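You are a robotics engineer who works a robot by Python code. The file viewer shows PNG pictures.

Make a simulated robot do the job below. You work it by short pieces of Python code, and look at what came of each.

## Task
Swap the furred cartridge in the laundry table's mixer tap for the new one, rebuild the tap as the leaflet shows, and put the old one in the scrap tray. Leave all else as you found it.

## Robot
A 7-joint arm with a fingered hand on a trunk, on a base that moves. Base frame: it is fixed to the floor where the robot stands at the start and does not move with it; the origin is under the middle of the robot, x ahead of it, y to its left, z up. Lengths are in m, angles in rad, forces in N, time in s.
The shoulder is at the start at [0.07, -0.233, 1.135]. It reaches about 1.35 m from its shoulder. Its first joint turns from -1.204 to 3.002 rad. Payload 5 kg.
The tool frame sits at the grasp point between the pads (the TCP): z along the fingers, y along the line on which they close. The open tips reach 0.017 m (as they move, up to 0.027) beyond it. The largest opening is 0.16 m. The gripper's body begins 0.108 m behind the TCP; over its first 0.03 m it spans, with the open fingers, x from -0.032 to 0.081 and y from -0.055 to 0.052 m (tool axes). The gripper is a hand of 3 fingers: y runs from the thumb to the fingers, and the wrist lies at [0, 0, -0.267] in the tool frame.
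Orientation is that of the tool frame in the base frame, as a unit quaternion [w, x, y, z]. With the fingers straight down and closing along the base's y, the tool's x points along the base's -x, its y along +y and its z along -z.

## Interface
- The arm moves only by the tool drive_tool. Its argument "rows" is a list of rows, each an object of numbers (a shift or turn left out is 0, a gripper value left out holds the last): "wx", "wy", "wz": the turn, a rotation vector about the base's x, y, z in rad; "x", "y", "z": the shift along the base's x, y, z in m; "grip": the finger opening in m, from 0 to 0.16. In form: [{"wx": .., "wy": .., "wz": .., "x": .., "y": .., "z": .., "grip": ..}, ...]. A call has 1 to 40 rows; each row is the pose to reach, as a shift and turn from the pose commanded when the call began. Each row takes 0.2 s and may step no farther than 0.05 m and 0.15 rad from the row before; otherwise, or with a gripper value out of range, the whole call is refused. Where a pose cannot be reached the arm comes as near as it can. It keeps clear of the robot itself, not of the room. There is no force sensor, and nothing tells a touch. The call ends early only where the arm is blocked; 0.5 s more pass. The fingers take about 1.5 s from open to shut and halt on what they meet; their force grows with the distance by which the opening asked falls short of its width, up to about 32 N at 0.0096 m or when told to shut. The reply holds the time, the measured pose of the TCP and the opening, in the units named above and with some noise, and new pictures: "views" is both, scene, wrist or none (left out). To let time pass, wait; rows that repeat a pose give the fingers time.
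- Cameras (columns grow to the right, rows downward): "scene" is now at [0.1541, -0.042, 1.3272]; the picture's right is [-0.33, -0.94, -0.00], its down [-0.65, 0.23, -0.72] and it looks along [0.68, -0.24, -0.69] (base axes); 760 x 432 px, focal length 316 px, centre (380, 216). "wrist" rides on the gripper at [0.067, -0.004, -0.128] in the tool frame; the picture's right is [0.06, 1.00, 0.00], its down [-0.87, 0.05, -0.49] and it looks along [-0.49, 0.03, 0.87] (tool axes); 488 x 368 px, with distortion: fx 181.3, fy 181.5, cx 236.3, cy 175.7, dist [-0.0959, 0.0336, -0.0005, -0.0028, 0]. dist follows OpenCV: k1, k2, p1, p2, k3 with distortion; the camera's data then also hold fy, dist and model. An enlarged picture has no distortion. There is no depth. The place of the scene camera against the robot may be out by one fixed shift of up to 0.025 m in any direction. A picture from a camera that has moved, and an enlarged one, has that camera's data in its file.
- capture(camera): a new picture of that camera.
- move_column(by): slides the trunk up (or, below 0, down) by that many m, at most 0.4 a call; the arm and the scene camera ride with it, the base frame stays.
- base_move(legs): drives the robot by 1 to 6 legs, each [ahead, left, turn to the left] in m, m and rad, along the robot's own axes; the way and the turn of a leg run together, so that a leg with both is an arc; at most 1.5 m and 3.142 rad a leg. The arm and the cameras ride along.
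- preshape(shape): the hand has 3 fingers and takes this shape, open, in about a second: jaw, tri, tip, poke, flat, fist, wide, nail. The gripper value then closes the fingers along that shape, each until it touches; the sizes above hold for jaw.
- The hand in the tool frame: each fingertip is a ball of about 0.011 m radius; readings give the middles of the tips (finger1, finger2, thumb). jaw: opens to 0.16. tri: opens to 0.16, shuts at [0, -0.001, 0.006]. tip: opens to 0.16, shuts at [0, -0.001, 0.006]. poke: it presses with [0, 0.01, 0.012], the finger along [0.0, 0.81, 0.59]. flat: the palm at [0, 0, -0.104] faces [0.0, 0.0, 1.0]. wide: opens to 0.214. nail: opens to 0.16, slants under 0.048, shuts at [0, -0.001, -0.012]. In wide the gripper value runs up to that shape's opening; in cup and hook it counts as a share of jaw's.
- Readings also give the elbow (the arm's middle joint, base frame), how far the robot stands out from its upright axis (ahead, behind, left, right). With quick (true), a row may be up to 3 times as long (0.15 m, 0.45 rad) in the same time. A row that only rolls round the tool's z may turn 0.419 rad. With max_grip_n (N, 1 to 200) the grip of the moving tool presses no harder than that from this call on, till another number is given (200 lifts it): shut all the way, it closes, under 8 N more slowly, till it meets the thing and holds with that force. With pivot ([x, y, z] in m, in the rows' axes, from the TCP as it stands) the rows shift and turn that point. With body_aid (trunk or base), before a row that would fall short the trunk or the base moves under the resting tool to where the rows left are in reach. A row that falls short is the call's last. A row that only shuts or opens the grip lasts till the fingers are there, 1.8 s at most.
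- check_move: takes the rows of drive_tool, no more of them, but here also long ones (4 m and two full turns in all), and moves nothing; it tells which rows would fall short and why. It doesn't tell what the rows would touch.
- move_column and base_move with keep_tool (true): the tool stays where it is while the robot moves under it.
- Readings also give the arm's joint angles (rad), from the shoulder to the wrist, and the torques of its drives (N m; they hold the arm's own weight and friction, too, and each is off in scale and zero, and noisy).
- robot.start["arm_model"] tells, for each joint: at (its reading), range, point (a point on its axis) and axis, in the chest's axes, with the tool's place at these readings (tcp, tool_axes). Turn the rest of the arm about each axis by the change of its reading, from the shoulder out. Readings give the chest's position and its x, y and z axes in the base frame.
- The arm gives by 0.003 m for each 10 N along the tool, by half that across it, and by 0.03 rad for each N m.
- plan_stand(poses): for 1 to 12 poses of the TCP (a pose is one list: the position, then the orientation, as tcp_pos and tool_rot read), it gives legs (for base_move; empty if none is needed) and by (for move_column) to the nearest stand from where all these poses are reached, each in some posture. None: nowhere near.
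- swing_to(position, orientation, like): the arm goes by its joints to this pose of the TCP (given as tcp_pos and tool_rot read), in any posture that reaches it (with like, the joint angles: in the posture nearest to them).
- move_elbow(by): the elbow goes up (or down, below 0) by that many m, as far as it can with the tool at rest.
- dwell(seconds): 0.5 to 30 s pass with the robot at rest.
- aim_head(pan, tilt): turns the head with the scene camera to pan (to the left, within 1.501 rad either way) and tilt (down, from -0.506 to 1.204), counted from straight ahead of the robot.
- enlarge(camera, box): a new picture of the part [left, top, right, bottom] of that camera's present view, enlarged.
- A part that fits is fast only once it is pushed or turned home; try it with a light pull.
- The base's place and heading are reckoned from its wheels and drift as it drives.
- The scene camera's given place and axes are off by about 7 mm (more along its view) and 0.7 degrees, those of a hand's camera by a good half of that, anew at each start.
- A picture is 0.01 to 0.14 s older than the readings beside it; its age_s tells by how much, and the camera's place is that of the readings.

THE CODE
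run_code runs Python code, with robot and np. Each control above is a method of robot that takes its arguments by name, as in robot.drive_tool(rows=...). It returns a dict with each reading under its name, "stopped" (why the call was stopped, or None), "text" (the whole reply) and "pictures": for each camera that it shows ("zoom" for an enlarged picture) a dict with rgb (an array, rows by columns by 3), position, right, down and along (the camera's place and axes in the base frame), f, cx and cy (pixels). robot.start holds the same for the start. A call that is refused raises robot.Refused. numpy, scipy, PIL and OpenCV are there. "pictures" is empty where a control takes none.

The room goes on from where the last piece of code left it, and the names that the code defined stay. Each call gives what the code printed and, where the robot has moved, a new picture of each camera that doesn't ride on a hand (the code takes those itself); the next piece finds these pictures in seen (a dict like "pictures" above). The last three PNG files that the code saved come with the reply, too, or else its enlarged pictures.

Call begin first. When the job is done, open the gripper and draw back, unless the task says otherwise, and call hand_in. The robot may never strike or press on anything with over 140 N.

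Request:
begin()

```text
The code runs in /workdir/runs/start0.
time_s: 0.0
tcp_pos: [0.5941, -0.5372, 1.1293]
tool_rot: [-0.001, 0.0, 1.0, 0.0]
finger_gap: 0.1597
shape: jaw
fingertips: [[0.0151, 0.0901, 0.0072], [-0.0146, 0.0893, 0.0073], [-0.0003, -0.0922, 0.0048]]
joint angles: [-0.136, 2.347, 0.253, 1.915, -1.312, 0.728, 0.6]
joint torques: [30.33, 32.83, 14.07, -18.52, -0.31, 0.04, 0.09]
elbow: [0.1637, -0.6269, 1.5265]
trunk travel left (down, up): [-0.525, 0.415]
robot x, y, heading: [-0.002, 0.0003, 0.002]
stands out: [0.656, 0.28, 0.28, 0.735]
chest position: [0.0035, -0.006, 1.1343]
chest axes: [[1.0, 0.0, -0.0026], [0.0, 1.0, 0.0051], [0.0026, -0.0051, 1.0]]
head pan, tilt: [-0.337, 0.759]
at 0 s; pictures: scene
```

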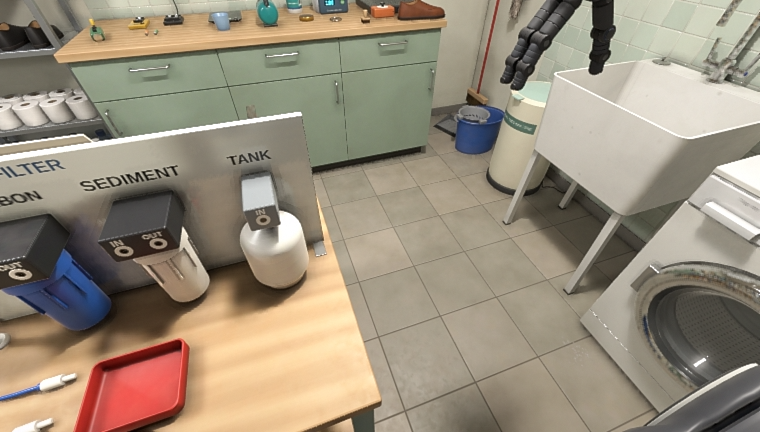

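```python
from PIL import Image
import json
print({k:v for k,v in robot.start.items() if k not in ('pictures','text')})
def save(p,name):
    Image.fromarray(np.asarray(p['rgb']).astype(np.uint8)).save(name)
ims=[]
for i,(pan,tilt) in enumerate([(0.5,0.7),(1.3,0.6),(-1.2,0.6)]):
    r=robot.aim_head(pan=pan,tilt=tilt)
    save(r['pictures']['scene'],f'look{i}.png')
```

```text
{'stopped': None, 'time_s': 0.0, 'tcp_pos': [0.5941, -0.5372, 1.1293], 'tool_rot': [-0.001, 0.0, 1.0, 0.0], 'finger_gap': 0.1597, 'shape': 'jaw', 'fingertips': [[0.0151, 0.0901, 0.0072], [-0.0146, 0.0893, 0.0073], [-0.0003, -0.0922, 0.0048]], 'joint angles': [-0.136, 2.347, 0.253, 1.915, -1.312, 0.728, 0.6], 'joint torques': [30.33, 32.83, 14.07, -18.52, -0.31, 0.04, 0.09], 'elbow': [0.1637, -0.6269, 1.5265], 'trunk travel left (down, up)': [-0.525, 0.415], 'robot x, y, heading': [-0.002, 0.0003, 0.002], 'stands out': [0.656, 0.28, 0.28, 0.735], 'chest position': [0.0035, -0.006, 1.1343], 'chest axes': [[1.0, 0.0, -0.0026], [0.0, 1.0, 0.0051], [0.0026, -0.0051, 1.0]], 'head pan, tilt': [-0.337, 0.759], 'arm_model': {'at': [-0.13614, 2.3466, 0.25255, 1.9148, -1.31214, 0.7278, 0.60109], 'range': [[-1.15192, 2.96706], [-0.40143, 2.56563], [-2.56563, 2.56563], [0.03491, 2.51327], [-1.46608, 1.46608], [-2.00713, 2.00713], [-3.00197, 3.00197]], 'point': [[0.067, -0.1394, 0.0014], [0.067, -0.2274, 0.0019], [0.0827, -0.347, 0.1194], [0.1564, -0.6196, 0.3955], [0.5516, -0.4711, 0.3398], [0.5873, -0.5234, 0.2701], [0.5876, -0.5239, 0.2151]], 'axis': [[0.0, -1.0, 0.0051], [-0.9911, 0.0007, 0.133], [0.0932, -0.7102, 0.6978], [-0.1556, 0.6818, 0.7148], [0.4194, -0.6095, 0.6727], [0.8248, 0.5654, -0.0019], [0.0042, -0.0095, -0.9999]], 'slides': [False, False, False, False, False, False, False], 'tcp': [0.5885,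 -0.5259, 0.0034], 'tool_axes': [[-1.0, 0.0002, -0.0042], [0.0002, 1.0, -0.0095], [0.0042, -0.0095, -0.9999]]}}
at 6 s; pictures: scene, look0.png, look1.png, look2.png
```

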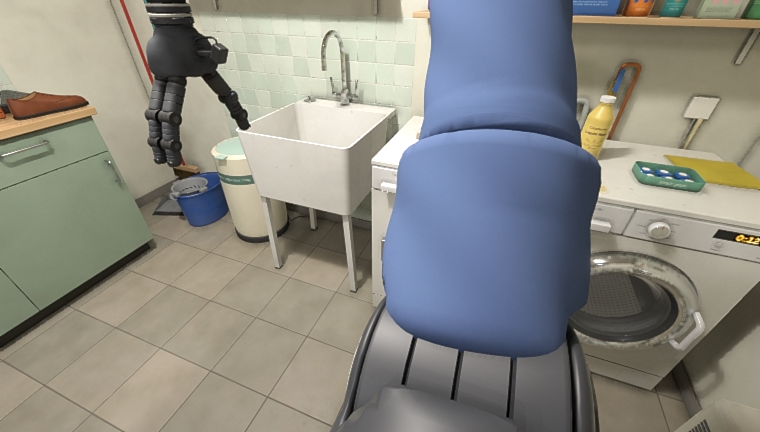

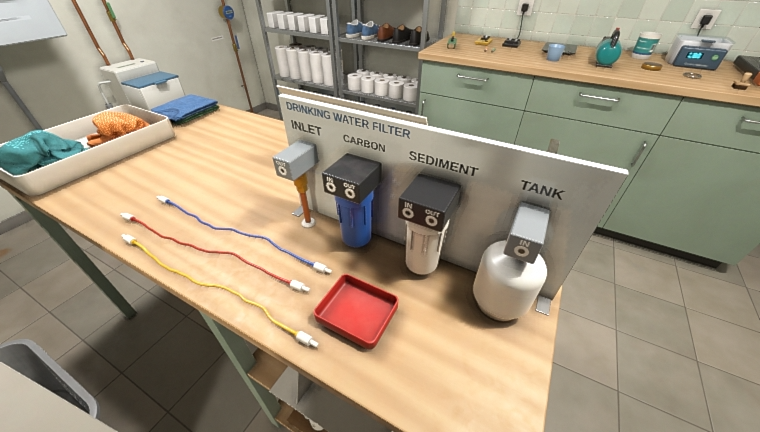

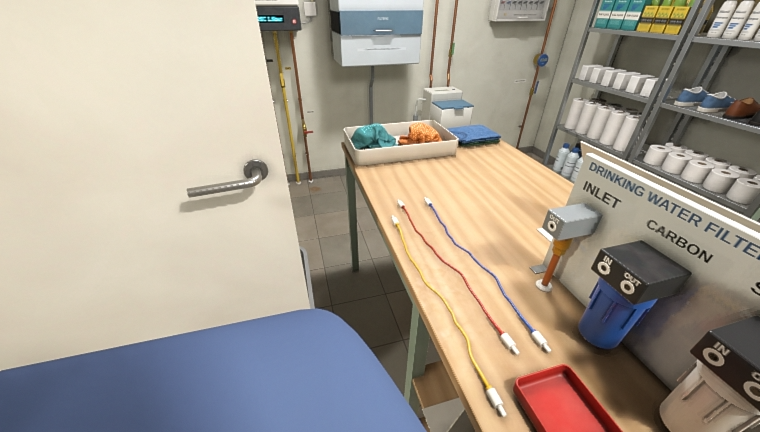

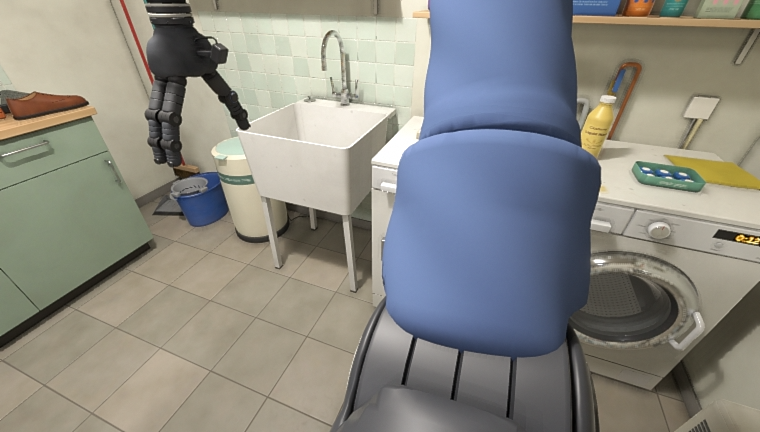

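```python
r=robot.move_column(by=0.4)
print(r['text'])
for i,(pan,tilt) in enumerate([(0.5,0.65),(1.2,0.7),(-0.3,0.7)]):
    r=robot.aim_head(pan=pan,tilt=tilt)
    save(r['pictures']['scene'],f'look{i}.png')
    p=r['pictures']['scene']; print({k:v for k,v in p.items() if k!='rgb'})
```

```text
time_s: 11.1
tcp_pos: [0.5951, -0.5379, 1.5285]
tool_rot: [-0.001, 0.0, 1.0, 0.001]
finger_gap: 0.1597
shape: jaw
fingertips: [[0.0151, 0.0901, 0.0072], [-0.0146, 0.0893, 0.0073], [-0.0003, -0.0922, 0.0048]]
joint angles: [-0.134, 2.349, 0.253, 1.915, -1.314, 0.733, 0.6]
joint torques: [32.18, 33.62, 14.15, -18.8, -0.15, -0.01, 0.05]
elbow: [0.1602, -0.625, 1.9258]
trunk travel left (down, up): [-0.925, 0.015]
robot x, y, heading: [-0.002, 0.0003, 0.002]
stands out: [0.656, 0.28, 0.28, 0.736]
chest position: [0.0039, -0.0074, 1.5318]
chest axes: [[1.0, 0.0, -0.0026], [0.0, 1.0, 0.0052], [0.0026, -0.0052, 1.0]]
head pan, tilt: [-1.201, 0.6]
{'position': array([0.154 , 0.0451, 1.7368]), 'right': array([ 0.4787, -0.878 , -0.0058]), 'down': array([-0.534 , -0.2858, -0.7957]), 'along': array([ 0.6969,  0.384 , -0.6057]), 'f': 315.7, 'cx': 380.0, 'cy': 216.0, 'age_s': 0.027}
{'position': array([0.0947, 0.0939, 1.7318]), 'right': array([ 0.9318, -0.3629, -0.0043]), 'down': array([-0.2354, -0.5953, -0.7682]), 'along': array([ 0.2762,  0.7169, -0.6402]), 'f': 315.7, 'cx': 380.0, 'cy': 216.0, 'age_s': 0.032}
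{'position': array([ 0.1601, -0.0417,  1.731 ]), 'right': array([-0.2965, -0.955 , -0.0042]), 'down': array([-0.6162,  0.1947, -0.7631]), 'along': array([ 0.7296, -0.2237, -0.6462]), 'f': 315.7, 'cx': 380.0, 'cy': 216.0, 'age_s': 0.035}
at 17 s; pictures: scene, look0.png, look1.png, look2.png
```

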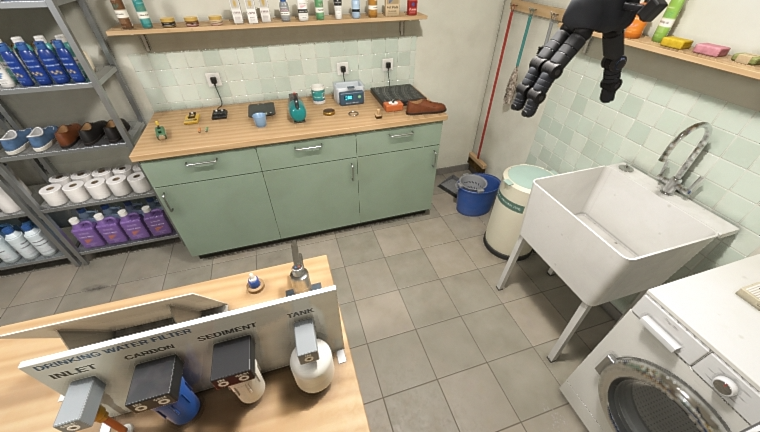

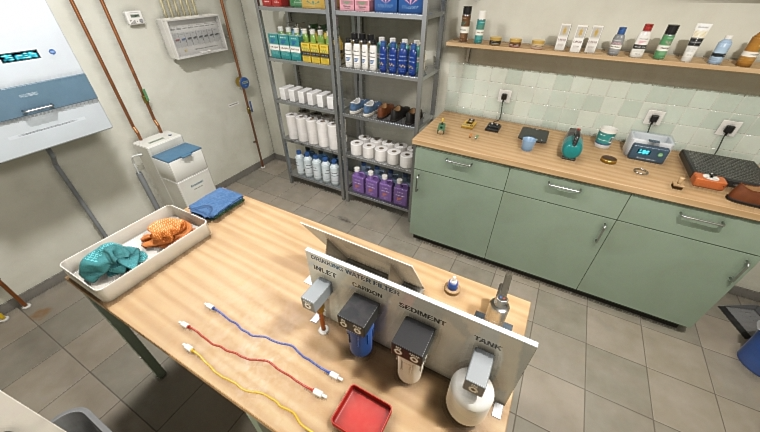

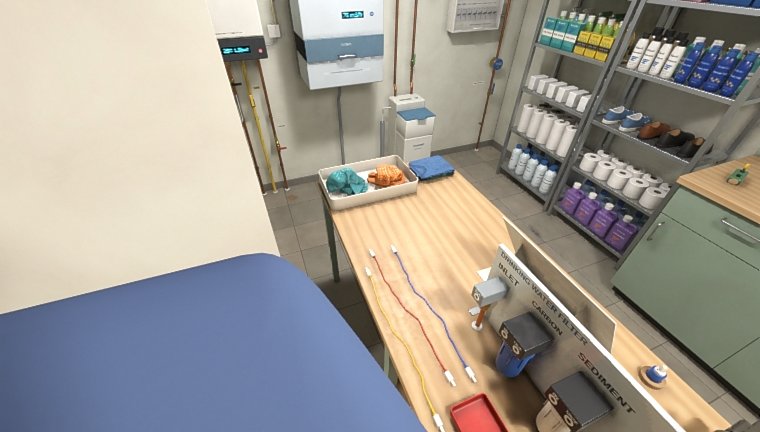

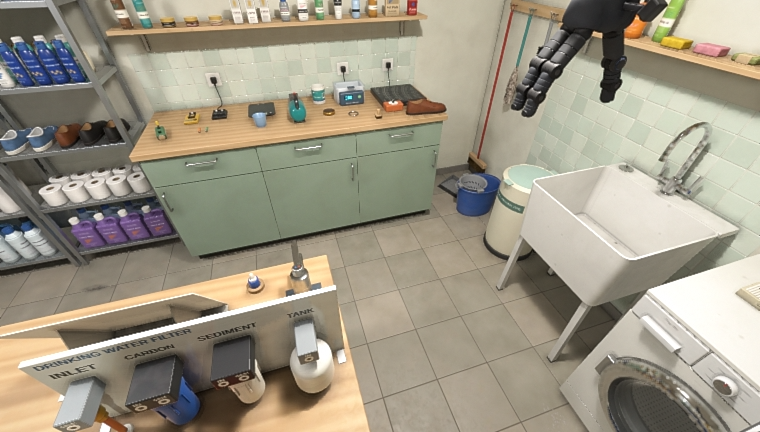

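```python
def ray(p,u,v):
    d=np.array(p['along'])+np.array(p['right'])*(u-p['cx'])/p['f']+np.array(p['down'])*(v-p['cy'])/p['f']
    return np.array(p['position']),d/np.linalg.norm(d)
def onz(p,u,v,z):
    o,d=ray(p,u,v); return o+d*(z-o[2])/d[2]
def tri(rs):
    A=np.zeros((3,3));b=np.zeros(3)
    for o,d in rs:
        M=np.eye(3)-np.outer(d,d);A+=M;b+=M@o
    x=np.linalg.solve(A,b)
    return x,[float(np.linalg.norm((np.eye(3)-np.outer(d,d))@(x-o))) for o,d in rs]
np.set_printoptions(precision=4,suppress=True)
p=seen['scene']; p0=robot.start['pictures']['scene']
for n,(u,v) in dict(cabL=(197,258),cabR=(430,213),sinkleg1=(499,289),sinkleg2=(551,360),wash=(561,388),bin=(497,255),shelf=(75,264)).items():
    print(n,onz(p,u,v,0))
print(tri([ray(p,335,287),ray(p0,301,114)]))
print(tri([ray(p,341,356),ray(p0,320,249)]))
for z in (0.75,0.8,0.85):
  print(z,onz(p,326,256,z),onz(p,0,327,z),onz(p,367,431,z),onz(p0,381,402,z))
z=robot.enlarge(camera='scene',box=[200,220,360,330])
```

```text
cabL [ 2.0635  0.7846 -0.    ]
cabR [ 2.0234 -1.0614  0.    ]
sinkleg1 [ 1.1584 -1.1729 -0.    ]
sinkleg2 [ 0.6602 -1.1745  0.    ]
wash [ 0.5242 -1.1235  0.    ]
bin [ 1.4282 -1.3331 -0.    ]
shelf [2.266  1.6216 0.    ]
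(array([ 0.6541, -0.078 ,  1.0932]), [0.002106700621944261, 0.002106700621944257])
(array([ 0.6339, -0.0626,  0.7849]), [0.0022925708889076587, 0.0022925708889076674])
0.75 [ 1.0883 -0.0889  0.75  ] [1.0984 1.0308 0.75  ] [ 0.4312 -0.0853  0.75  ] [ 0.3081 -0.0951  0.75  ]
0.8 [ 1.041  -0.0865  0.8   ] [1.0505 0.9761 0.8   ] [ 0.4174 -0.0831  0.8   ] [ 0.2947 -0.0905  0.8   ]
0.85 [ 0.9937 -0.0841  0.85  ] [1.0027 0.9215 0.85  ] [ 0.4036 -0.0808  0.85  ] [ 0.2814 -0.0859  0.85  ]
at 17 s; pictures: 011_zoom.png
```

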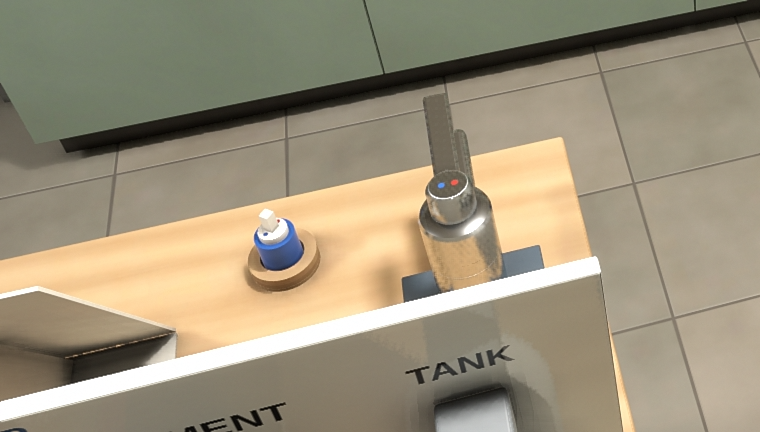

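```python
r=robot.aim_head(pan=0,tilt=0.9)
r=robot.base_move(legs=[[-0.02,-0.58,0],[0.85,0,0]])
print(r['text'])
save(r['pictures']['scene'],'a.png')
r=robot.aim_head(pan=1.4,tilt=0.85)
```

```text
time_s: 28.1
tcp_pos: [1.4214, -1.1445, 1.5302]
tool_rot: [-0.001, 0.012, 1.0, 0.001]
finger_gap: 0.1597
shape: jaw
fingertips: [[0.0151, 0.0901, 0.0072], [-0.0146, 0.0893, 0.0073], [-0.0003, -0.0922, 0.0048]]
joint angles: [-0.133, 2.349, 0.253, 1.916, -1.314, 0.733, 0.6]
joint torques: [30.73, 33.21, 14.07, -18.06, -0.04, 0.07, 0.07]
elbow: [0.9854, -1.2218, 1.9252]
trunk travel left (down, up): [-0.922, 0.018]
robot x, y, heading: [0.8415, -0.5914, -0.027]
stands out: [0.655, 0.28, 0.28, 0.736]
chest position: [0.8444, -0.6008, 1.5318]
chest axes: [[0.9997, -0.0238, -0.0021], [0.0238, 0.9997, 0.0053], [0.0019, -0.0054, 1.0]]
head pan, tilt: [-0.002, 0.902]
at 30 s; pictures: scene, a.png
```

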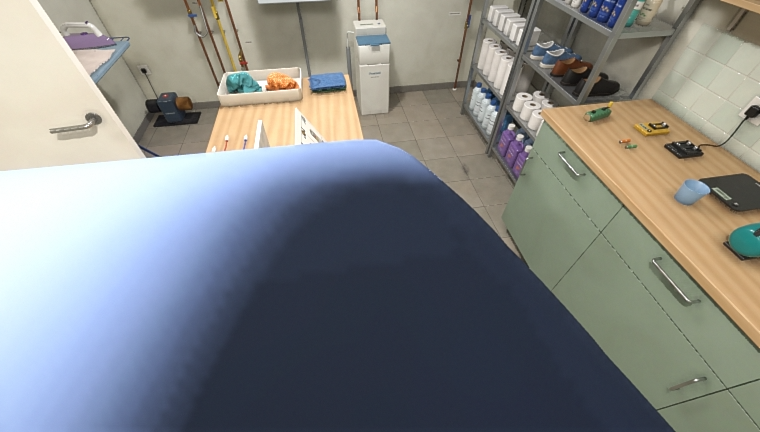

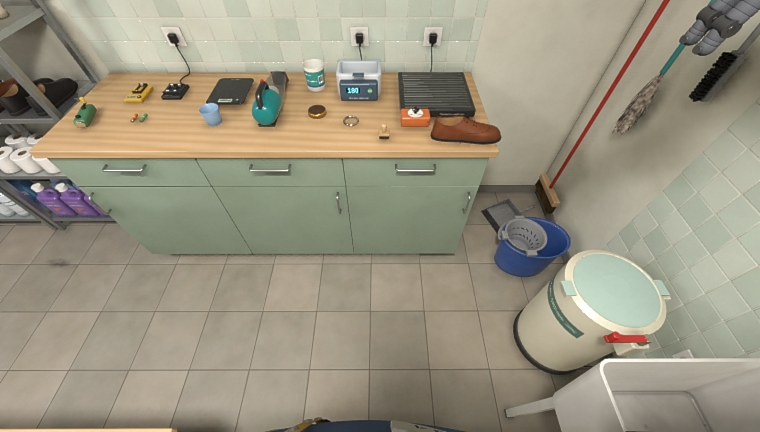

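```python
r=robot.aim_head(pan=0,tilt=0.9)
r=robot.base_move(legs=[[0.3,0,0],[0,0,1.6+0.5]])
print(r['text'])
```

```text
time_s: 39.4
tcp_pos: [1.2863, 0.1891, 1.5288]
tool_rot: [0.001, 0.873, -0.488, 0.001]
finger_gap: 0.1598
shape: jaw
fingertips: [[0.015, 0.09, 0.0061], [-0.0152, 0.0901, 0.0054], [-0.0003, -0.0922, 0.0048]]
joint angles: [-0.133, 2.351, 0.253, 1.915, -1.316, 0.733, 0.6]
joint torques: [31.49, 32.66, 14.3, -17.18, -0.11, 0.06, -0.01]
elbow: [1.5893, -0.1364, 1.924]
trunk travel left (down, up): [-0.922, 0.018]
robot x, y, heading: [1.1399, -0.5983, 2.125]
stands out: [0.657, 0.28, 0.28, 0.735]
chest position: [1.145, -0.5904, 1.5319]
chest axes: [[-0.5249, 0.8512, -0.0032], [-0.8512, -0.5248, 0.0049], [0.0025, 0.0053, 1.0]]
head pan, tilt: [-0.002, 0.901]
at 39 s; pictures: scene
```

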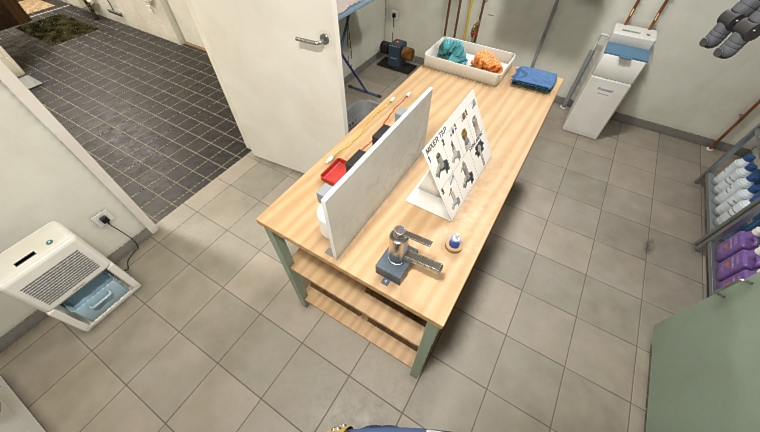

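```python
def pose():
    r=robot.dwell(seconds=0.5); return r
def goto_base(x,y,h,r=None,**kw):
    r=r or pose()
    x0,y0,h0=r['robot x, y, heading']
    dx,dy=x-x0,y-y0
    c,s=np.cos(h0),np.sin(h0)
    dh=(h-h0+np.pi)%(2*np.pi)-np.pi
    legs=[]
    if np.hypot(dx,dy)>0.003: legs.append([c*dx+s*dy,-s*dx+c*dy,0])
    if abs(dh)>0.005: legs.append([0,0,dh])
    return robot.base_move(legs=legs,**kw)
r=robot.base_move(legs=[[0,0,np.pi-2.125]])
print(r['robot x, y, heading'])
r=goto_base(1.5,-0.55,np.pi,r); print(r['robot x, y, heading'],r['stopped'])
save(r['pictures']['scene'],'a.png')
r=goto_base(1.5,0.1,np.pi,r); print(r['text'])
```

```text
[1.1382, -0.5995, -3.118]
[1.5014, -0.551, 3.126] None
time_s: 51.7
tcp_pos: [0.9158, 0.6325, 1.5282]
tool_rot: [0.002, 1.0, -0.005, 0.001]
finger_gap: 0.1598
shape: jaw
fingertips: [[0.015, 0.09, 0.0061], [-0.0152, 0.0901, 0.0054], [-0.0003, -0.0922, 0.0048]]
joint angles: [-0.133, 2.349, 0.253, 1.915, -1.314, 0.733, 0.6]
joint torques: [31.48, 33.67, 14.19, -18.27, -0.06, 0.14, 0.24]
elbow: [1.351, 0.7153, 1.9225]
trunk travel left (down, up): [-0.922, 0.018]
robot x, y, heading: [1.5004, 0.0846, 3.129]
stands out: [0.655, 0.28, 0.28, 0.737]
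chest position: [1.4995, 0.0956, 1.532]
chest axes: [[-0.9999, 0.0113, -0.0024], [-0.0113, -0.9999, 0.0056], [-0.0023, 0.0056, 1.0]]
head pan, tilt: [-0.002, 0.901]
at 52 s; pictures: scene, a.png
```

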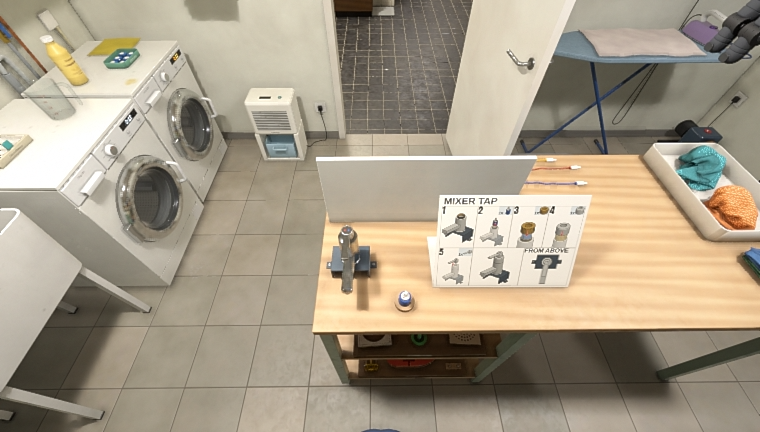

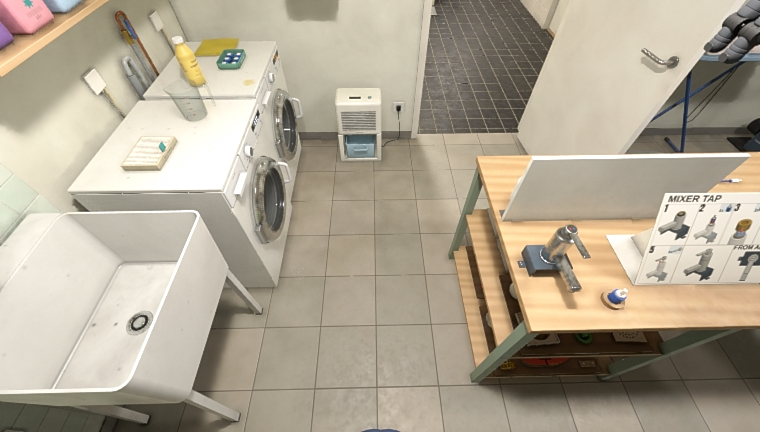

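```python
r=robot.move_column(by=-0.33)
r=robot.aim_head(pan=-0.3,tilt=0.7)
print(r['text'])
```

```text
time_s: 57.5
tcp_pos: [0.9153, 0.6316, 1.1985]
tool_rot: [0.002, 1.0, -0.005, 0.001]
finger_gap: 0.1598
shape: jaw
fingertips: [[0.015, 0.09, 0.0061], [-0.0152, 0.0901, 0.0054], [-0.0003, -0.0922, 0.0048]]
joint angles: [-0.134, 2.347, 0.253, 1.913, -1.316, 0.731, 0.599]
joint torques: [31.33, 31.4, 13.42, -16.67, -0.14, 0.05, 0.07]
elbow: [1.3508, 0.7151, 1.5946]
trunk travel left (down, up): [-0.592, 0.348]
robot x, y, heading: [1.5004, 0.0845, 3.128]
stands out: [0.656, 0.28, 0.28, 0.735]
chest position: [1.5, 0.0917, 1.2014]
chest axes: [[-0.9999, 0.0114, -0.0026], [-0.0114, -0.9999, 0.0052], [-0.0026, 0.0052, 1.0]]
head pan, tilt: [-0.3, 0.702]
at 57 s; pictures: scene
```

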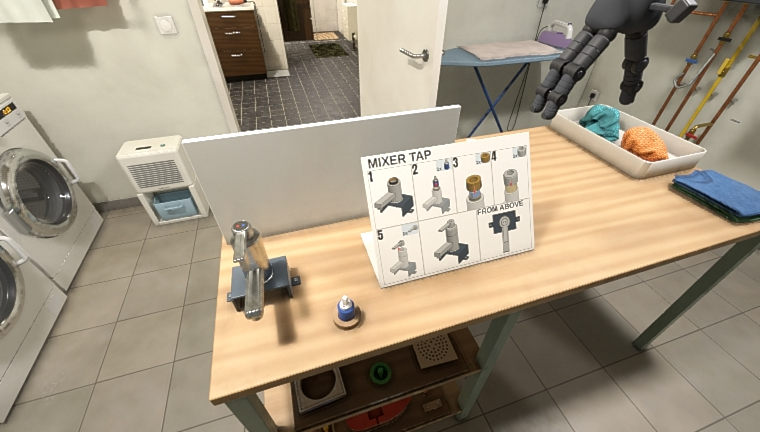

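```python
def zoom(box,name,cam='scene'):
    z=robot.enlarge(camera=cam,box=box)
    p=z['pictures']['zoom']; save(p,name); return p
zoom([330,130,570,290],'z0.png')
zoom([360,155,460,220],'z1.png')
zoom([440,135,540,205],'z2.png')
```

```text
at 57 s; pictures: z0.png, z1.png, z2.png
```

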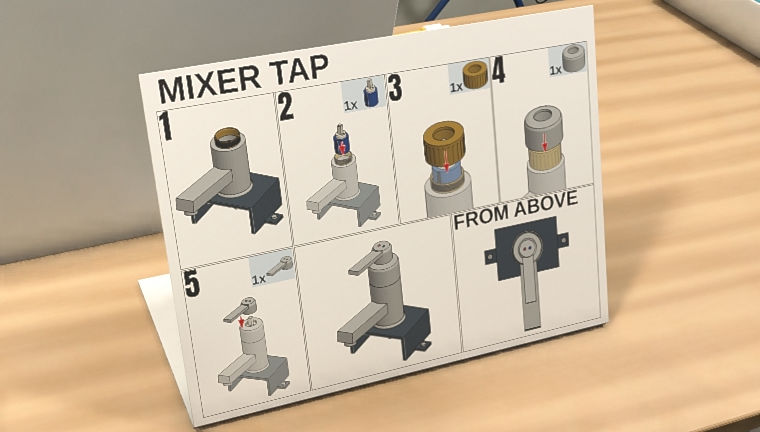

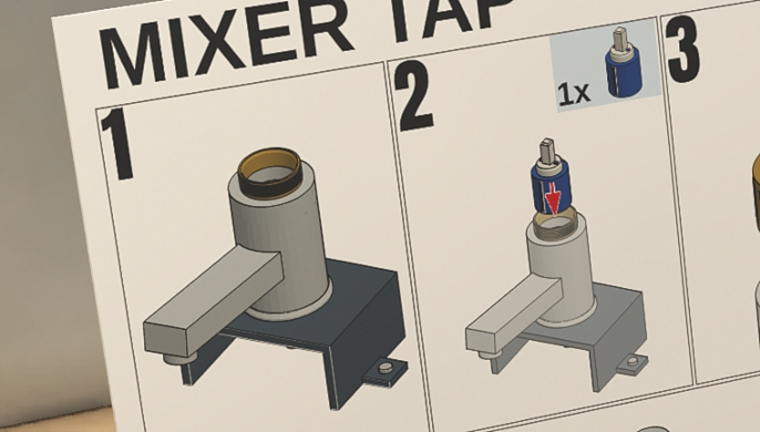

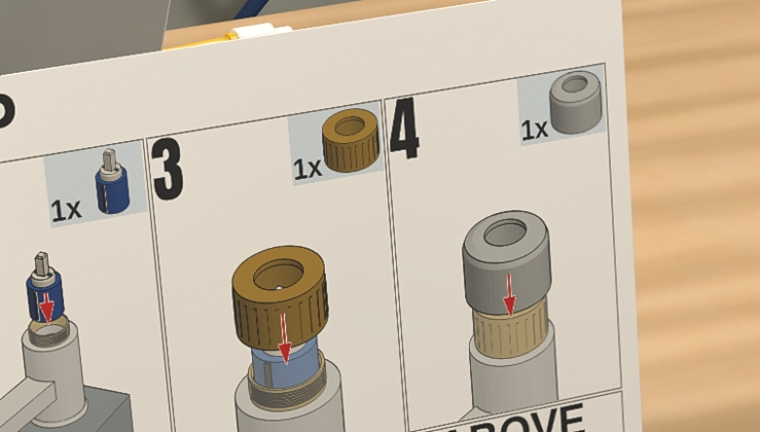

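```python
zoom([370,210,480,285],'z0.png')
zoom([450,195,550,265],'z1.png')
zoom([200,210,400,340],'z2.png')
```

```text
at 57 s; pictures: z0.png, z1.png, z2.png
```

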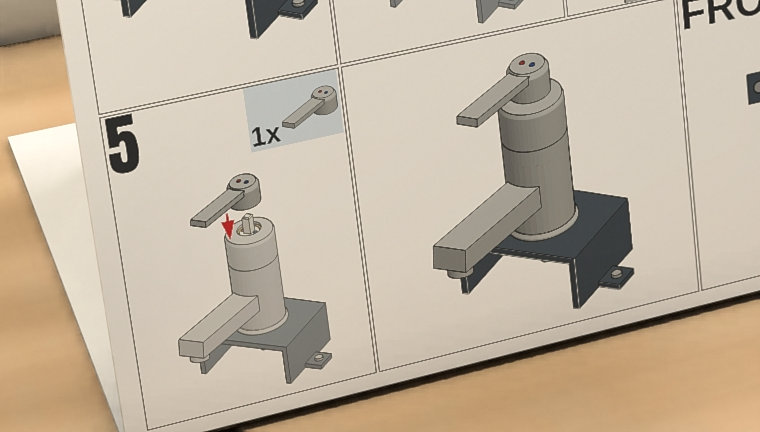

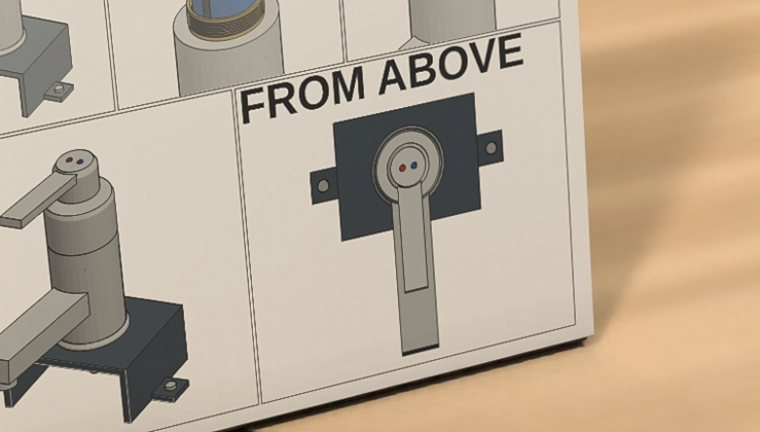

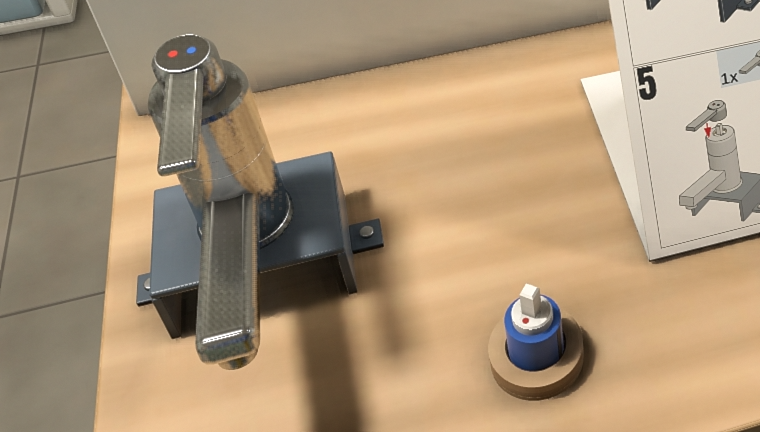

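```python
from scipy.spatial.transform import Rotation as Rot
import cv2
def q2R(q): return Rot.from_quat([q[1],q[2],q[3],q[0]])
def R2q(R):
    x,y,z,w=R.as_quat(); return [float(w),float(x),float(y),float(z)]
R0=q2R([0,1,0,0])
def Rdown(psi): return Rot.from_rotvec([0,0,psi])*R0
pA=seen['scene']
zoom([280,330,490,432],'z0.png')
r=goto_base(1.43,0.0,np.pi)
r=robot.aim_head(pan=-0.15,tilt=0.8)
print(r['text'])
pB=r['pictures']['scene']
```

```text
time_s: 61.0
tcp_pos: [0.8377, 0.5413, 1.1987]
tool_rot: [0.001, 1.0, 0.0, 0.0]
finger_gap: 0.1598
shape: jaw
fingertips: [[0.015, 0.09, 0.0061], [-0.0152, 0.0901, 0.0054], [-0.0003, -0.0922, 0.0048]]
joint angles: [-0.134, 2.347, 0.253, 1.913, -1.316, 0.731, 0.599]
joint torques: [31.9, 33.75, 14.38, -17.55, -0.05, 0.04, -0.01]
elbow: [1.2738, 0.6277, 1.5938]
trunk travel left (down, up): [-0.593, 0.347]
robot x, y, heading: [1.4289, 0.0001, 3.139]
stands out: [0.656, 0.28, 0.28, 0.735]
chest position: [1.4283, 0.0087, 1.2021]
chest axes: [[-1.0, 0.0006, -0.0026], [-0.0006, -1.0, 0.0052], [-0.0026, 0.0052, 1.0]]
head pan, tilt: [-0.152, 0.799]
at 61 s; pictures: scene, z0.png
```

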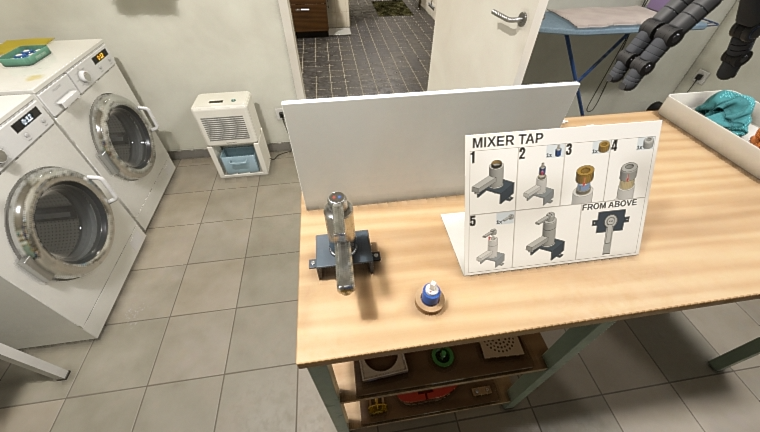

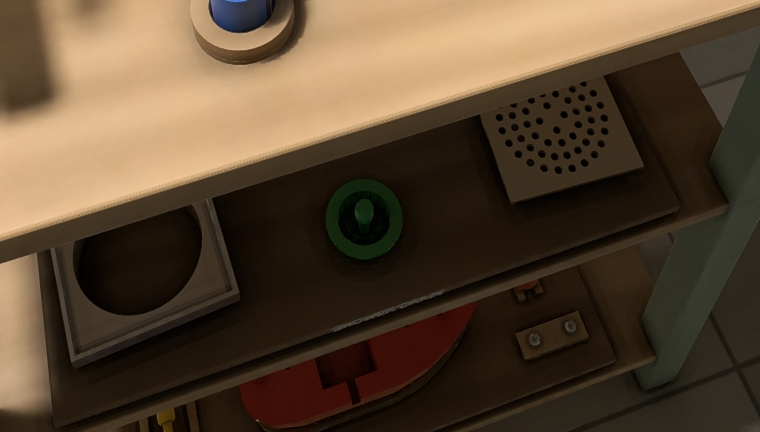

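```python
zA=zoom([250,180,450,300],'z0.png')
zB=zoom([370,260,497,332],'z1.png')
zC=zoom([510,140,620,210],'z2.png')
for n,(u,v) in dict(cornerL=(298,364),edgeR=(759,296),holder=(431,305),leafL=(465,275),leafR=(638,254),leafBack=(442,213),boardL=(303,209),tabL=(313,264),tabR=(376,256)).items():
    print(n,onz(pB,u,v,0.785))
print(tri([ray(pA,241,226),ray(pB,336,196)]))
print(tri([ray(pA,345,297),ray(pB,434,282)]))
print(tri([ray(pA,361,157),ray(pB,465,135)]))
print(tri([ray(pA,184,139),ray(pB,282,102)]))
print({k:v for k,v in zA.items() if k!='rgb'})
```

```text
cornerL [ 1.0463 -0.0955  0.785 ]
edgeR [1.0563 0.8734 0.785 ]
holder [0.9688 0.1774 0.785 ]
leafL [0.9087 0.2727 0.785 ]
leafR [0.9159 0.6989 0.785 ]
leafBack [0.7105 0.2777 0.785 ]
boardL [ 0.6363 -0.0928  0.785 ]
tabL [ 0.8249 -0.0668  0.785 ]
tabR [0.8248 0.0816 0.785 ]
(array([0.8257, 0.0078, 0.9886]), [0.0004769898311001699, 0.0004769898311002971])
(array([0.9669, 0.1739, 0.8719]), [0.0002436087427006261, 0.0002436087427005621])
(array([0.7627, 0.2706, 1.0578]), [0.0013408213068326542, 0.0013408213068326835])
(array([ 0.6374, -0.0797,  1.0939]), [0.0026351200844228, 0.0026351200844226715])
{'position': array([1.2751, 0.025 , 1.3915]), 'right': array([ 0.1518,  0.9884, -0.0047]), 'down': array([ 0.7103, -0.1124, -0.6948]), 'along': array([-0.6873,  0.1021, -0.7192]), 'f': 1136.4, 'cx': 488.0, 'cy': 129.6, 'age_s': 0.043}
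at 61 s; pictures: z0.png, z1.png, z2.png
```

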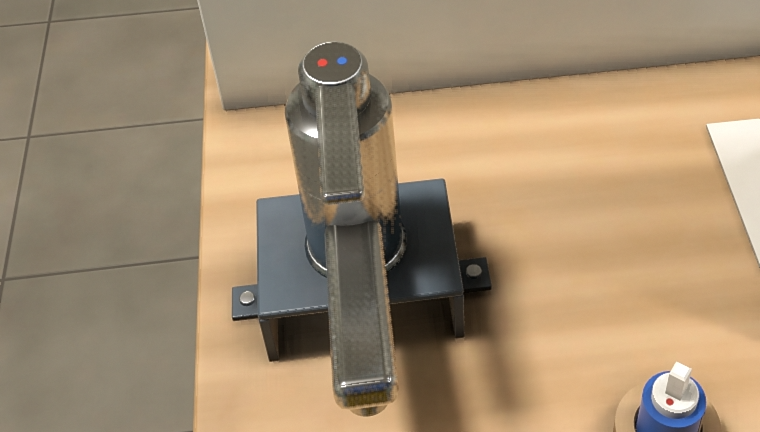

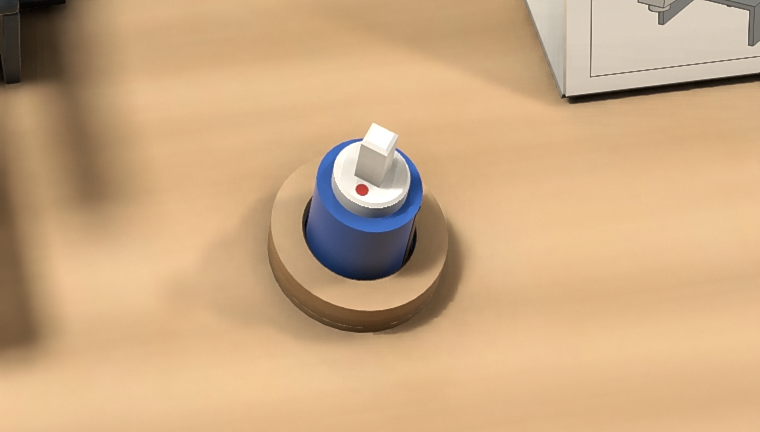

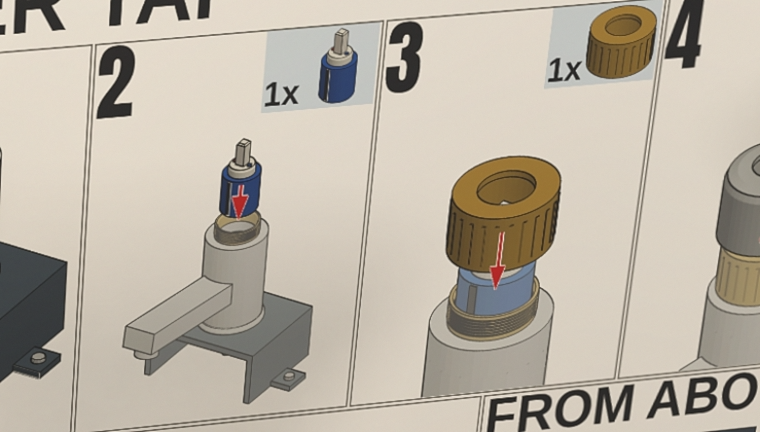

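```python
import time
last={}
def upd(r):
    global last
    if 'tcp_pos' in r: last=r
    return r
def cur():
    return np.array(last['tcp_pos']),q2R(last['tool_rot'])
def yaw_of(R):
    x=R.apply([1,0,0]); return np.arctan2(x[1],x[0])
def mkrows(dp,rv,n,grip=None):
    rows=[]
    for i in range(1,n+1):
        s=i/n
        row=dict(x=float(dp[0]*s),y=float(dp[1]*s),z=float(dp[2]*s),wx=float(rv[0]*s),wy=float(rv[1]*s),wz=float(rv[2]*s))
        if grip is not None: row['grip']=float(grip)
        rows.append(row)
    return rows
def rel(dp=(0,0,0),rv=(0,0,0),grip=None,v=0.03,w=0.12,**kw):
    dp=np.array(dp,float);rv=np.array(rv,float)
    n=max(1,int(np.ceil(max(np.linalg.norm(dp)/v,np.linalg.norm(rv)/w))))
    k=int(np.ceil(n/40))
    for j in range(k):
        r=upd(robot.drive_tool(rows=mkrows(dp/k,rv/k,int(np.ceil(n/k)),grip),**kw))
        if r['stopped']: print('STOPPED',r['stopped']); break
    return r
def mv(p,R=None,grip=None,v=0.03,w=0.12,**kw):
    p0,Rc=cur()
    rv=np.zeros(3) if R is None else (R*Rc.inv()).as_rotvec()
    return rel(np.array(p)-p0,rv,grip,v,w,**kw)
def st(r=None):
    r=r or last
    R=q2R(r['tool_rot'])
    print('t',r['time_s'],'p',r['tcp_pos'],'yaw %.1f'%np.degrees(yaw_of(R)),'z',R.apply([0,0,1]),'gap',r['finger_gap'],'\n  q',r['joint angles'],'tq',r['joint torques'],'\n  tips',r['fingertips'],'elbow',r['elbow'])
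def cap(cam,name=None):
    r=upd(robot.capture(camera=cam)); p=r['pictures'][cam]
    if name: save(p,name)
    return p
upd(robot.dwell(seconds=0.5))
p0,Rc=cur()
print(robot.check_move(rows=[dict(x=0.84-p0[0],y=0.008-p0[1],z=0),dict(x=0.84-p0[0],y=0.008-p0[1],z=-0.3)])['text'])
r=mv([0.84,0.008,1.2],Rdown(0)); st()
w=cap('wrist','w0.png'); print({k:v for k,v in w.items() if k!='rgb'})
```

```text
would fall short: row 1, 2 (row 1: joint 2, 5 at its end (1 is at the shoulder); short by 0.1 m and 0.017 rad; another posture of the arm reaches the last pose; with body_aid the robot looks for a place from which the rows are in reach)
fingertips at the last pose, as now bent (base frame): [[0.856, -0.084, 0.895], [0.826, -0.084, 0.895], [0.841, 0.098, 0.895]]
t 65.9 p [0.8425, 0.1068, 1.2014] yaw -0.0 z [-0.002 -0.008 -1.   ] gap 0.1598 
  q [-0.764, 2.567, 1.354, 2.066, -1.456, 0.696, 1.461] tq [48.87, 9.02, 14.03, -15.7, -0.16, 0.06, 0.09] 
  tips [[0.015, 0.09, 0.0061], [-0.0152, 0.0901, 0.0054], [-0.0003, -0.0922, 0.0048]] elbow [1.0148, 0.5091, 1.5525]
{'position': array([0.9097, 0.1124, 1.3287]), 'right': array([ 0.0605, -0.9981,  0.008 ]), 'down': array([-0.8686, -0.0486,  0.4932]), 'along': array([-0.4919, -0.0368, -0.8699]), 'f': 181.3, 'cx': 236.3, 'cy': 175.7, 'fy': 181.5, 'dist': array([-0.0959,  0.0336, -0.0005, -0.0028,  0.    ]), 'model': 'radial', 'age_s': 0.032}
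at 66 s; pictures: scene, w0.png
```

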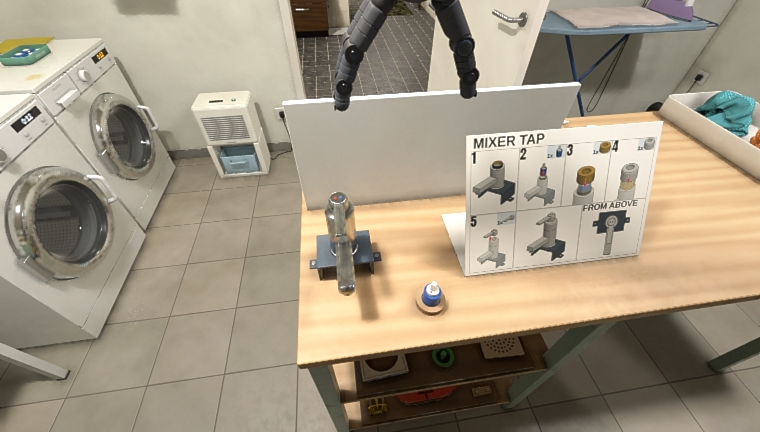

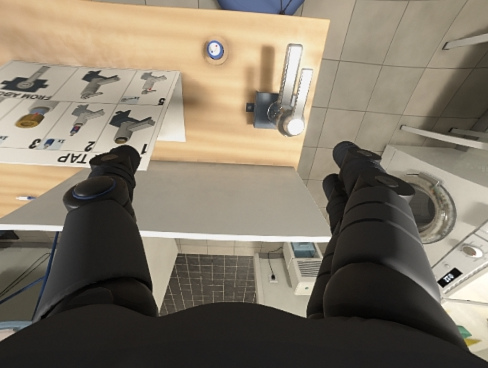

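```python
from scipy.optimize import least_squares
AM=robot.start['arm_model']
at=np.array(AM['at']);rng=np.array(AM['range']);PT=np.array(AM['point']);AX=np.array(AM['axis']);AX/=np.linalg.norm(AX,axis=1)[:,None]
TA=np.array(AM['tool_axes']).T
def fk(q):
    R=np.eye(3);t=np.zeros(3);pts=[]
    for i in range(7):
        pts.append(R@PT[i]+t)
        Ri=Rot.from_rotvec(AX[i]*(q[i]-at[i])).as_matrix()
        t=t+R@(PT[i]-Ri@PT[i]);R=R@Ri
    return R@np.array(AM['tcp'])+t,R@TA,pts
def chest(r=None):
    r=r or last
    return np.array(r['chest position']),np.array(r['chest axes']).T
c,C=chest(); p,R,_=fk(last['joint angles']); print(C@p+c,last['tcp_pos'])
mid=rng.mean(1);half=(rng[:,1]-rng[:,0])/2
def ik(pc,Rc,q0,wm=0.02):
    def f(q):
        p,R,_=fk(q)
        return np.r_[(p-pc)*10,Rot.from_matrix(R@Rc.T).as_rotvec()*3,wm*((q-mid)/half)[:6]**3]
    s=least_squares(f,np.clip(q0,rng[:,0]+1e-3,rng[:,1]-1e-3),bounds=(rng[:,0],rng[:,1]))
    return s.x,np.linalg.norm(s.fun[:6])
Rc=np.diag([-1,1,-1.])
for dz in (-0.2,-0.35,-0.5):
  for dx in (0.55,0.65):
    for dy in (0,-0.15,-0.3):
        q,e=ik(np.array([dx,dy,dz]),Rc,at)
        print(dx,dy,dz,q.round(2),'err %.3f'%e,'margin %.2f'%np.min(np.minimum(q-rng[:,0],rng[:,1]-q)),fk(q)[2][3].round(2))
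```

```text
[0.845  0.1002 1.2052] [0.8425, 0.1068, 1.2014]
0.55 0 -0.2 [-1.15  2.57  1.46  2.27 -1.3   0.33  1.74] err 0.466 margin 0.00 [ 0.52 -0.5   0.2 ]
0.55 -0.15 -0.2 [-0.77  2.53  0.95  2.32 -1.06  0.4   1.61] err 0.000 margin 0.04 [ 0.41 -0.52  0.33]
0.55 -0.3 -0.2 [-0.55  2.34  0.62  2.33 -1.05  0.4   1.3 ] err 0.000 margin 0.19 [ 0.31 -0.61  0.33]
0.65 0 -0.2 [-1.15  2.57  1.39  2.09 -1.28  0.31  1.55] err 0.573 margin 0.00 [ 0.52 -0.5   0.2 ]
0.65 -0.15 -0.2 [-0.85  2.57  0.95  2.09 -1.11  0.42  1.43] err 0.000 margin 0.00 [ 0.45 -0.51  0.31]
0.65 -0.3 -0.2 [-0.68  2.41  0.67  2.1  -1.06  0.43  1.18] err 0.000 margin 0.16 [ 0.36 -0.58  0.32]
0.55 0 -0.35 [-1.15  2.57  1.1   2.3  -0.99  0.09  1.69] err 0.735 margin 0.00 [ 0.52 -0.5   0.19]
0.55 -0.15 -0.35 [-1.02  2.57  0.87  2.32 -0.99  0.1   1.61] err 0.000 margin 0.00 [ 0.49 -0.51  0.24]
0.55 -0.3 -0.35 [-0.84  2.35  0.58  2.32 -0.94  0.1   1.31] err 0.000 margin 0.19 [ 0.39 -0.61  0.25]
0.65 0 -0.35 [-1.15  2.57  1.07  2.13 -0.97  0.13  1.53] err 0.831 margin 0.00 [ 0.52 -0.5   0.19]
0.65 -0.15 -0.35 [-1.1   2.57  0.94  2.09 -1.07  0.17  1.43] err 0.000 margin 0.00 [ 0.51 -0.51  0.2 ]
0.65 -0.3 -0.35 [-0.92  2.41  0.64  2.1  -0.95  0.2   1.2 ] err 0.000 margin 0.15 [ 0.43 -0.58  0.24]
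0.55 0 -0.5 [-1.15  2.57  0.76  2.29 -0.65 -0.08  1.52] err 1.319 margin 0.00 [ 0.52 -0.51  0.18]
0.55 -0.15 -0.5 [-1.15  2.57  0.65  2.26 -0.73 -0.11  1.46] err 0.416 margin 0.00 [ 0.52 -0.51  0.17]
0.55 -0.3 -0.5 [-1.12  2.41  0.53  2.22 -0.79 -0.12  1.26] err 0.000 margin 0.03 [ 0.47 -0.59  0.16]
0.65 0 -0.5 [-1.15  2.57  0.77  2.15 -0.64 -0.01  1.43] err 1.414 margin 0.00 [ 0.52 -0.51  0.18]
0.65 -0.15 -0.5 [-1.15  2.57  0.67  2.09 -0.72  0.    1.35] err 0.534 margin 0.00 [ 0.52 -0.51  0.17]
0.65 -0.3 -0.5 [-1.15  2.47  0.58  2.01 -0.79  0.02  1.18] err 0.000 margin 0.00 [ 0.49 -0.56  0.16]
at 66 s; pictures: none, as the robot has not moved
```

```python
for dz in (-0.1,-0.25,-0.4):
  for dx in (0.45,0.55,0.65):
    for dy in (-0.3,-0.4,-0.5,-0.6):
        q,e=ik(np.array([dx,dy,dz]),Rc,at)
        print(dx,dy,dz,q.round(2),'err %.3f'%e,'margin %.2f'%np.min(np.minimum(q-rng[:,0],rng[:,1]-q)),fk(q)[2][3].round(2))
rs=np.random.RandomState(0)
for i in range(12):
    q,e=ik(np.array([0.6,-0.05,-0.25]),Rc,rs.uniform(rng[:,0],rng[:,1]))
    if e<0.01: print(q.round(2),fk(q)[2][3].round(2))
```

```text
0.45 -0.3 -0.1 [-0.21  2.3   0.59  2.48 -1.09  0.63  1.37] err 0.000 margin 0.03 [ 0.18 -0.63  0.38]
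0.45 -0.4 -0.1 [ 0.    2.27  0.25  2.42 -1.11  0.61  1.09] err 0.000 margin 0.10 [ 0.1  -0.65  0.37]
0.45 -0.5 -0.1 [ 0.14  2.29 -0.03  2.31 -1.13  0.6   0.81] err 0.000 margin 0.20 [ 0.05 -0.65  0.37]
0.45 -0.6 -0.1 [ 0.2   2.31 -0.25  2.17 -1.13  0.59  0.56] err 0.000 margin 0.26 [ 0.03 -0.65  0.37]
0.55 -0.3 -0.1 [-0.39  2.37  0.64  2.27 -1.11  0.6   1.25] err 0.000 margin 0.20 [ 0.25 -0.6   0.38]
0.55 -0.4 -0.1 [-0.23  2.32  0.38  2.22 -1.12  0.59  1.02] err 0.000 margin 0.25 [ 0.19 -0.63  0.38]
0.55 -0.5 -0.1 [-0.12  2.3   0.14  2.12 -1.12  0.6   0.79] err 0.000 margin 0.26 [ 0.15 -0.64  0.38]
0.55 -0.6 -0.1 [-0.06  2.3  -0.05  1.99 -1.11  0.61  0.57] err 0.000 margin 0.26 [ 0.13 -0.64  0.38]
0.65 -0.3 -0.1 [-0.53  2.44  0.67  2.05 -1.13  0.6   1.13] err 0.000 margin 0.12 [ 0.32 -0.57  0.37]
0.65 -0.4 -0.1 [-0.43  2.38  0.48  2.   -1.13  0.61  0.94] err 0.000 margin 0.18 [ 0.27 -0.6   0.37]
0.65 -0.5 -0.1 [-0.35  2.35  0.29  1.91 -1.12  0.62  0.74] err 0.000 margin 0.21 [ 0.24 -0.62  0.37]
0.65 -0.6 -0.1 [-0.31  2.34  0.12  1.79 -1.11  0.65  0.55] err 0.000 margin 0.23 [ 0.22 -0.63  0.37]
0.45 -0.3 -0.25 [-0.39  2.57  0.22  2.51 -0.63  0.28  1.39] err 0.133 margin 0.00 [ 0.28 -0.52  0.43]
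0.45 -0.4 -0.25 [-0.28  2.19  0.21  2.49 -1.02  0.26  1.14] err 0.000 margin 0.03 [ 0.19 -0.68  0.31]
0.45 -0.5 -0.25 [-0.06  2.16 -0.11  2.38 -1.02  0.29  0.87] err 0.000 margin 0.14 [ 0.12 -0.7   0.31]
0.45 -0.6 -0.25 [ 0.08  2.16 -0.34  2.23 -1.01  0.32  0.63] err 0.000 margin 0.28 [ 0.08 -0.7   0.31]
0.55 -0.3 -0.25 [-0.65  2.33  0.61  2.34 -1.02  0.29  1.31] err 0.000 margin 0.18 [ 0.33 -0.62  0.31]
0.55 -0.4 -0.25 [-0.48  2.24  0.37  2.28 -1.02  0.31  1.08] err 0.000 margin 0.23 [ 0.26 -0.66  0.31]
0.55 -0.5 -0.25 [-0.33  2.19  0.13  2.18 -1.02  0.33  0.85] err 0.000 margin 0.33 [ 0.21 -0.68  0.3 ]
0.55 -0.6 -0.25 [-0.22  2.17 -0.07  2.05 -1.01  0.37  0.64] err 0.000 margin 0.40 [ 0.17 -0.69  0.3 ]
0.65 -0.3 -0.25 [-0.76  2.4   0.66  2.11 -1.03  0.35  1.2 ] err 0.000 margin 0.16 [ 0.38 -0.59  0.3 ]
0.65 -0.4 -0.25 [-0.65  2.32  0.48  2.06 -1.02  0.37  1.01] err 0.000 margin 0.25 [ 0.33 -0.63  0.3 ]
0.65 -0.5 -0.25 [-0.55  2.26  0.31  1.97 -1.02  0.39  0.81] err 0.000 margin 0.31 [ 0.29 -0.65  0.3 ]
0.65 -0.6 -0.25 [-0.48  2.22  0.15  1.85 -1.01  0.44  0.62] err 0.000 margin 0.35 [ 0.26 -0.67  0.29]
0.45 -0.3 -0.4 [-0.88  2.32  0.49  2.5  -0.89 -0.11  1.39] err 0.000 margin 0.01 [ 0.39 -0.62  0.23]
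0.45 -0.4 -0.4 [-0.68  2.15  0.24  2.44 -0.9  -0.07  1.11] err 0.000 margin 0.07 [ 0.29 -0.69  0.23]
0.45 -0.5 -0.4 [-0.41  2.03 -0.05  2.34 -0.93 -0.01  0.85] err 0.000 margin 0.18 [ 0.2  -0.73  0.22]
0.45 -0.6 -0.4 [-0.17  2.   -0.33  2.2  -0.91  0.07  0.61] err 0.000 margin 0.32 [ 0.14 -0.74  0.22]
0.55 -0.3 -0.4 [-0.93  2.36  0.56  2.3  -0.89  0.02  1.3 ] err 0.000 margin 0.20 [ 0.42 -0.61  0.23]
0.55 -0.4 -0.4 [-0.8   2.23  0.37  2.25 -0.88  0.05  1.07] err 0.000 margin 0.27 [ 0.34 -0.66  0.23]
0.55 -0.5 -0.4 [-0.65  2.12  0.19  2.15 -0.9   0.09  0.85] err 0.000 margin 0.36 [ 0.28 -0.7   0.22]
0.55 -0.6 -0.4 [-0.51  2.05  0.01  2.03 -0.9   0.16  0.64] err 0.000 margin 0.49 [ 0.23 -0.72  0.21]
0.65 -0.3 -0.4 [-1.    2.42  0.62  2.08 -0.9   0.13  1.2 ] err 0.000 margin 0.14 [ 0.45 -0.58  0.22]
0.65 -0.4 -0.4 [-0.9   2.32  0.47  2.03 -0.88  0.16  1.02] err 0.000 margin 0.25 [ 0.4  -0.63  0.22]
0.65 -0.5 -0.4 [-0.82  2.23  0.33  1.95 -0.87  0.21  0.83] err 0.000 margin 0.33 [ 0.35 -0.66  0.22]
0.65 -0.6 -0.4 [-0.75  2.16  0.21  1.83 -0.86  0.27  0.65] err 0.000 margin 0.40 [ 0.31 -0.69  0.21]
[ 2.15  0.45 -2.05  2.16 -1.1   0.32  1.67] [ 0.51 -0.44  0.28]
at 66 s; pictures: none, as the robot has not moved
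```

```python
r=mv([0.84,0.35,1.22],Rdown(0))
r=upd(goto_base(1.52,-0.2,np.pi+0.25)); print(r['robot x, y, heading'],r['stopped']); st()
r=mv([0.83,0.008,1.2],Rdown(0)); st()
r=upd(robot.move_column(by=-0.08)); st()
r=upd(robot.aim_head(pan=-0.6,tilt=0.55))
w=cap('wrist','w0.png')
```

```text
[1.5201, -0.1962, -2.886] None
t 71.7 p [0.8618, -0.0186, 1.2191] yaw 14.8 z [ 0.0017  0.0022 -1.    ] gap 0.1598 
  q [-0.286, 2.417, 0.646, 2.056, -1.295, 0.785, 1.005] tq [36.63, 22.78, 12.68, -16.57, -0.07, -0.22, -0.02] 
  tips [[0.015, 0.09, 0.0061], [-0.0152, 0.0901, 0.0054], [-0.0003, -0.0922, 0.0048]] elbow [1.1612, 0.3085, 1.6123]
t 72.8 p [0.8313, 0.0087, 1.1999] yaw 0.0 z [ 0.     0.002 -1.   ] gap 0.1598 
  q [-0.321, 2.395, 0.606, 2.007, -1.306, 0.738, 1.185] tq [37.75, 24.6, 13.46, -18.46, -0.1, -0.12, -0.09] 
  tips [[0.015, 0.09, 0.0061], [-0.0152, 0.0901, 0.0054], [-0.0003, -0.0922, 0.0048]] elbow [1.1428, 0.321, 1.6008]
t 74.3 p [0.8295, 0.0098, 1.1209] yaw 0.1 z [ 0.  0. -1.] gap 0.1598 
  q [-0.323, 2.391, 0.611, 2.005, -1.314, 0.737, 1.182] tq [36.47, 24.63, 13.69, -16.58, -0.14, -0.09, 0.0] 
  tips [[0.015, 0.09, 0.0061], [-0.0152, 0.0901, 0.0054], [-0.0003, -0.0922, 0.0048]] elbow [1.1417, 0.3185, 1.519]
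at 76 s; pictures: scene, w0.png
```

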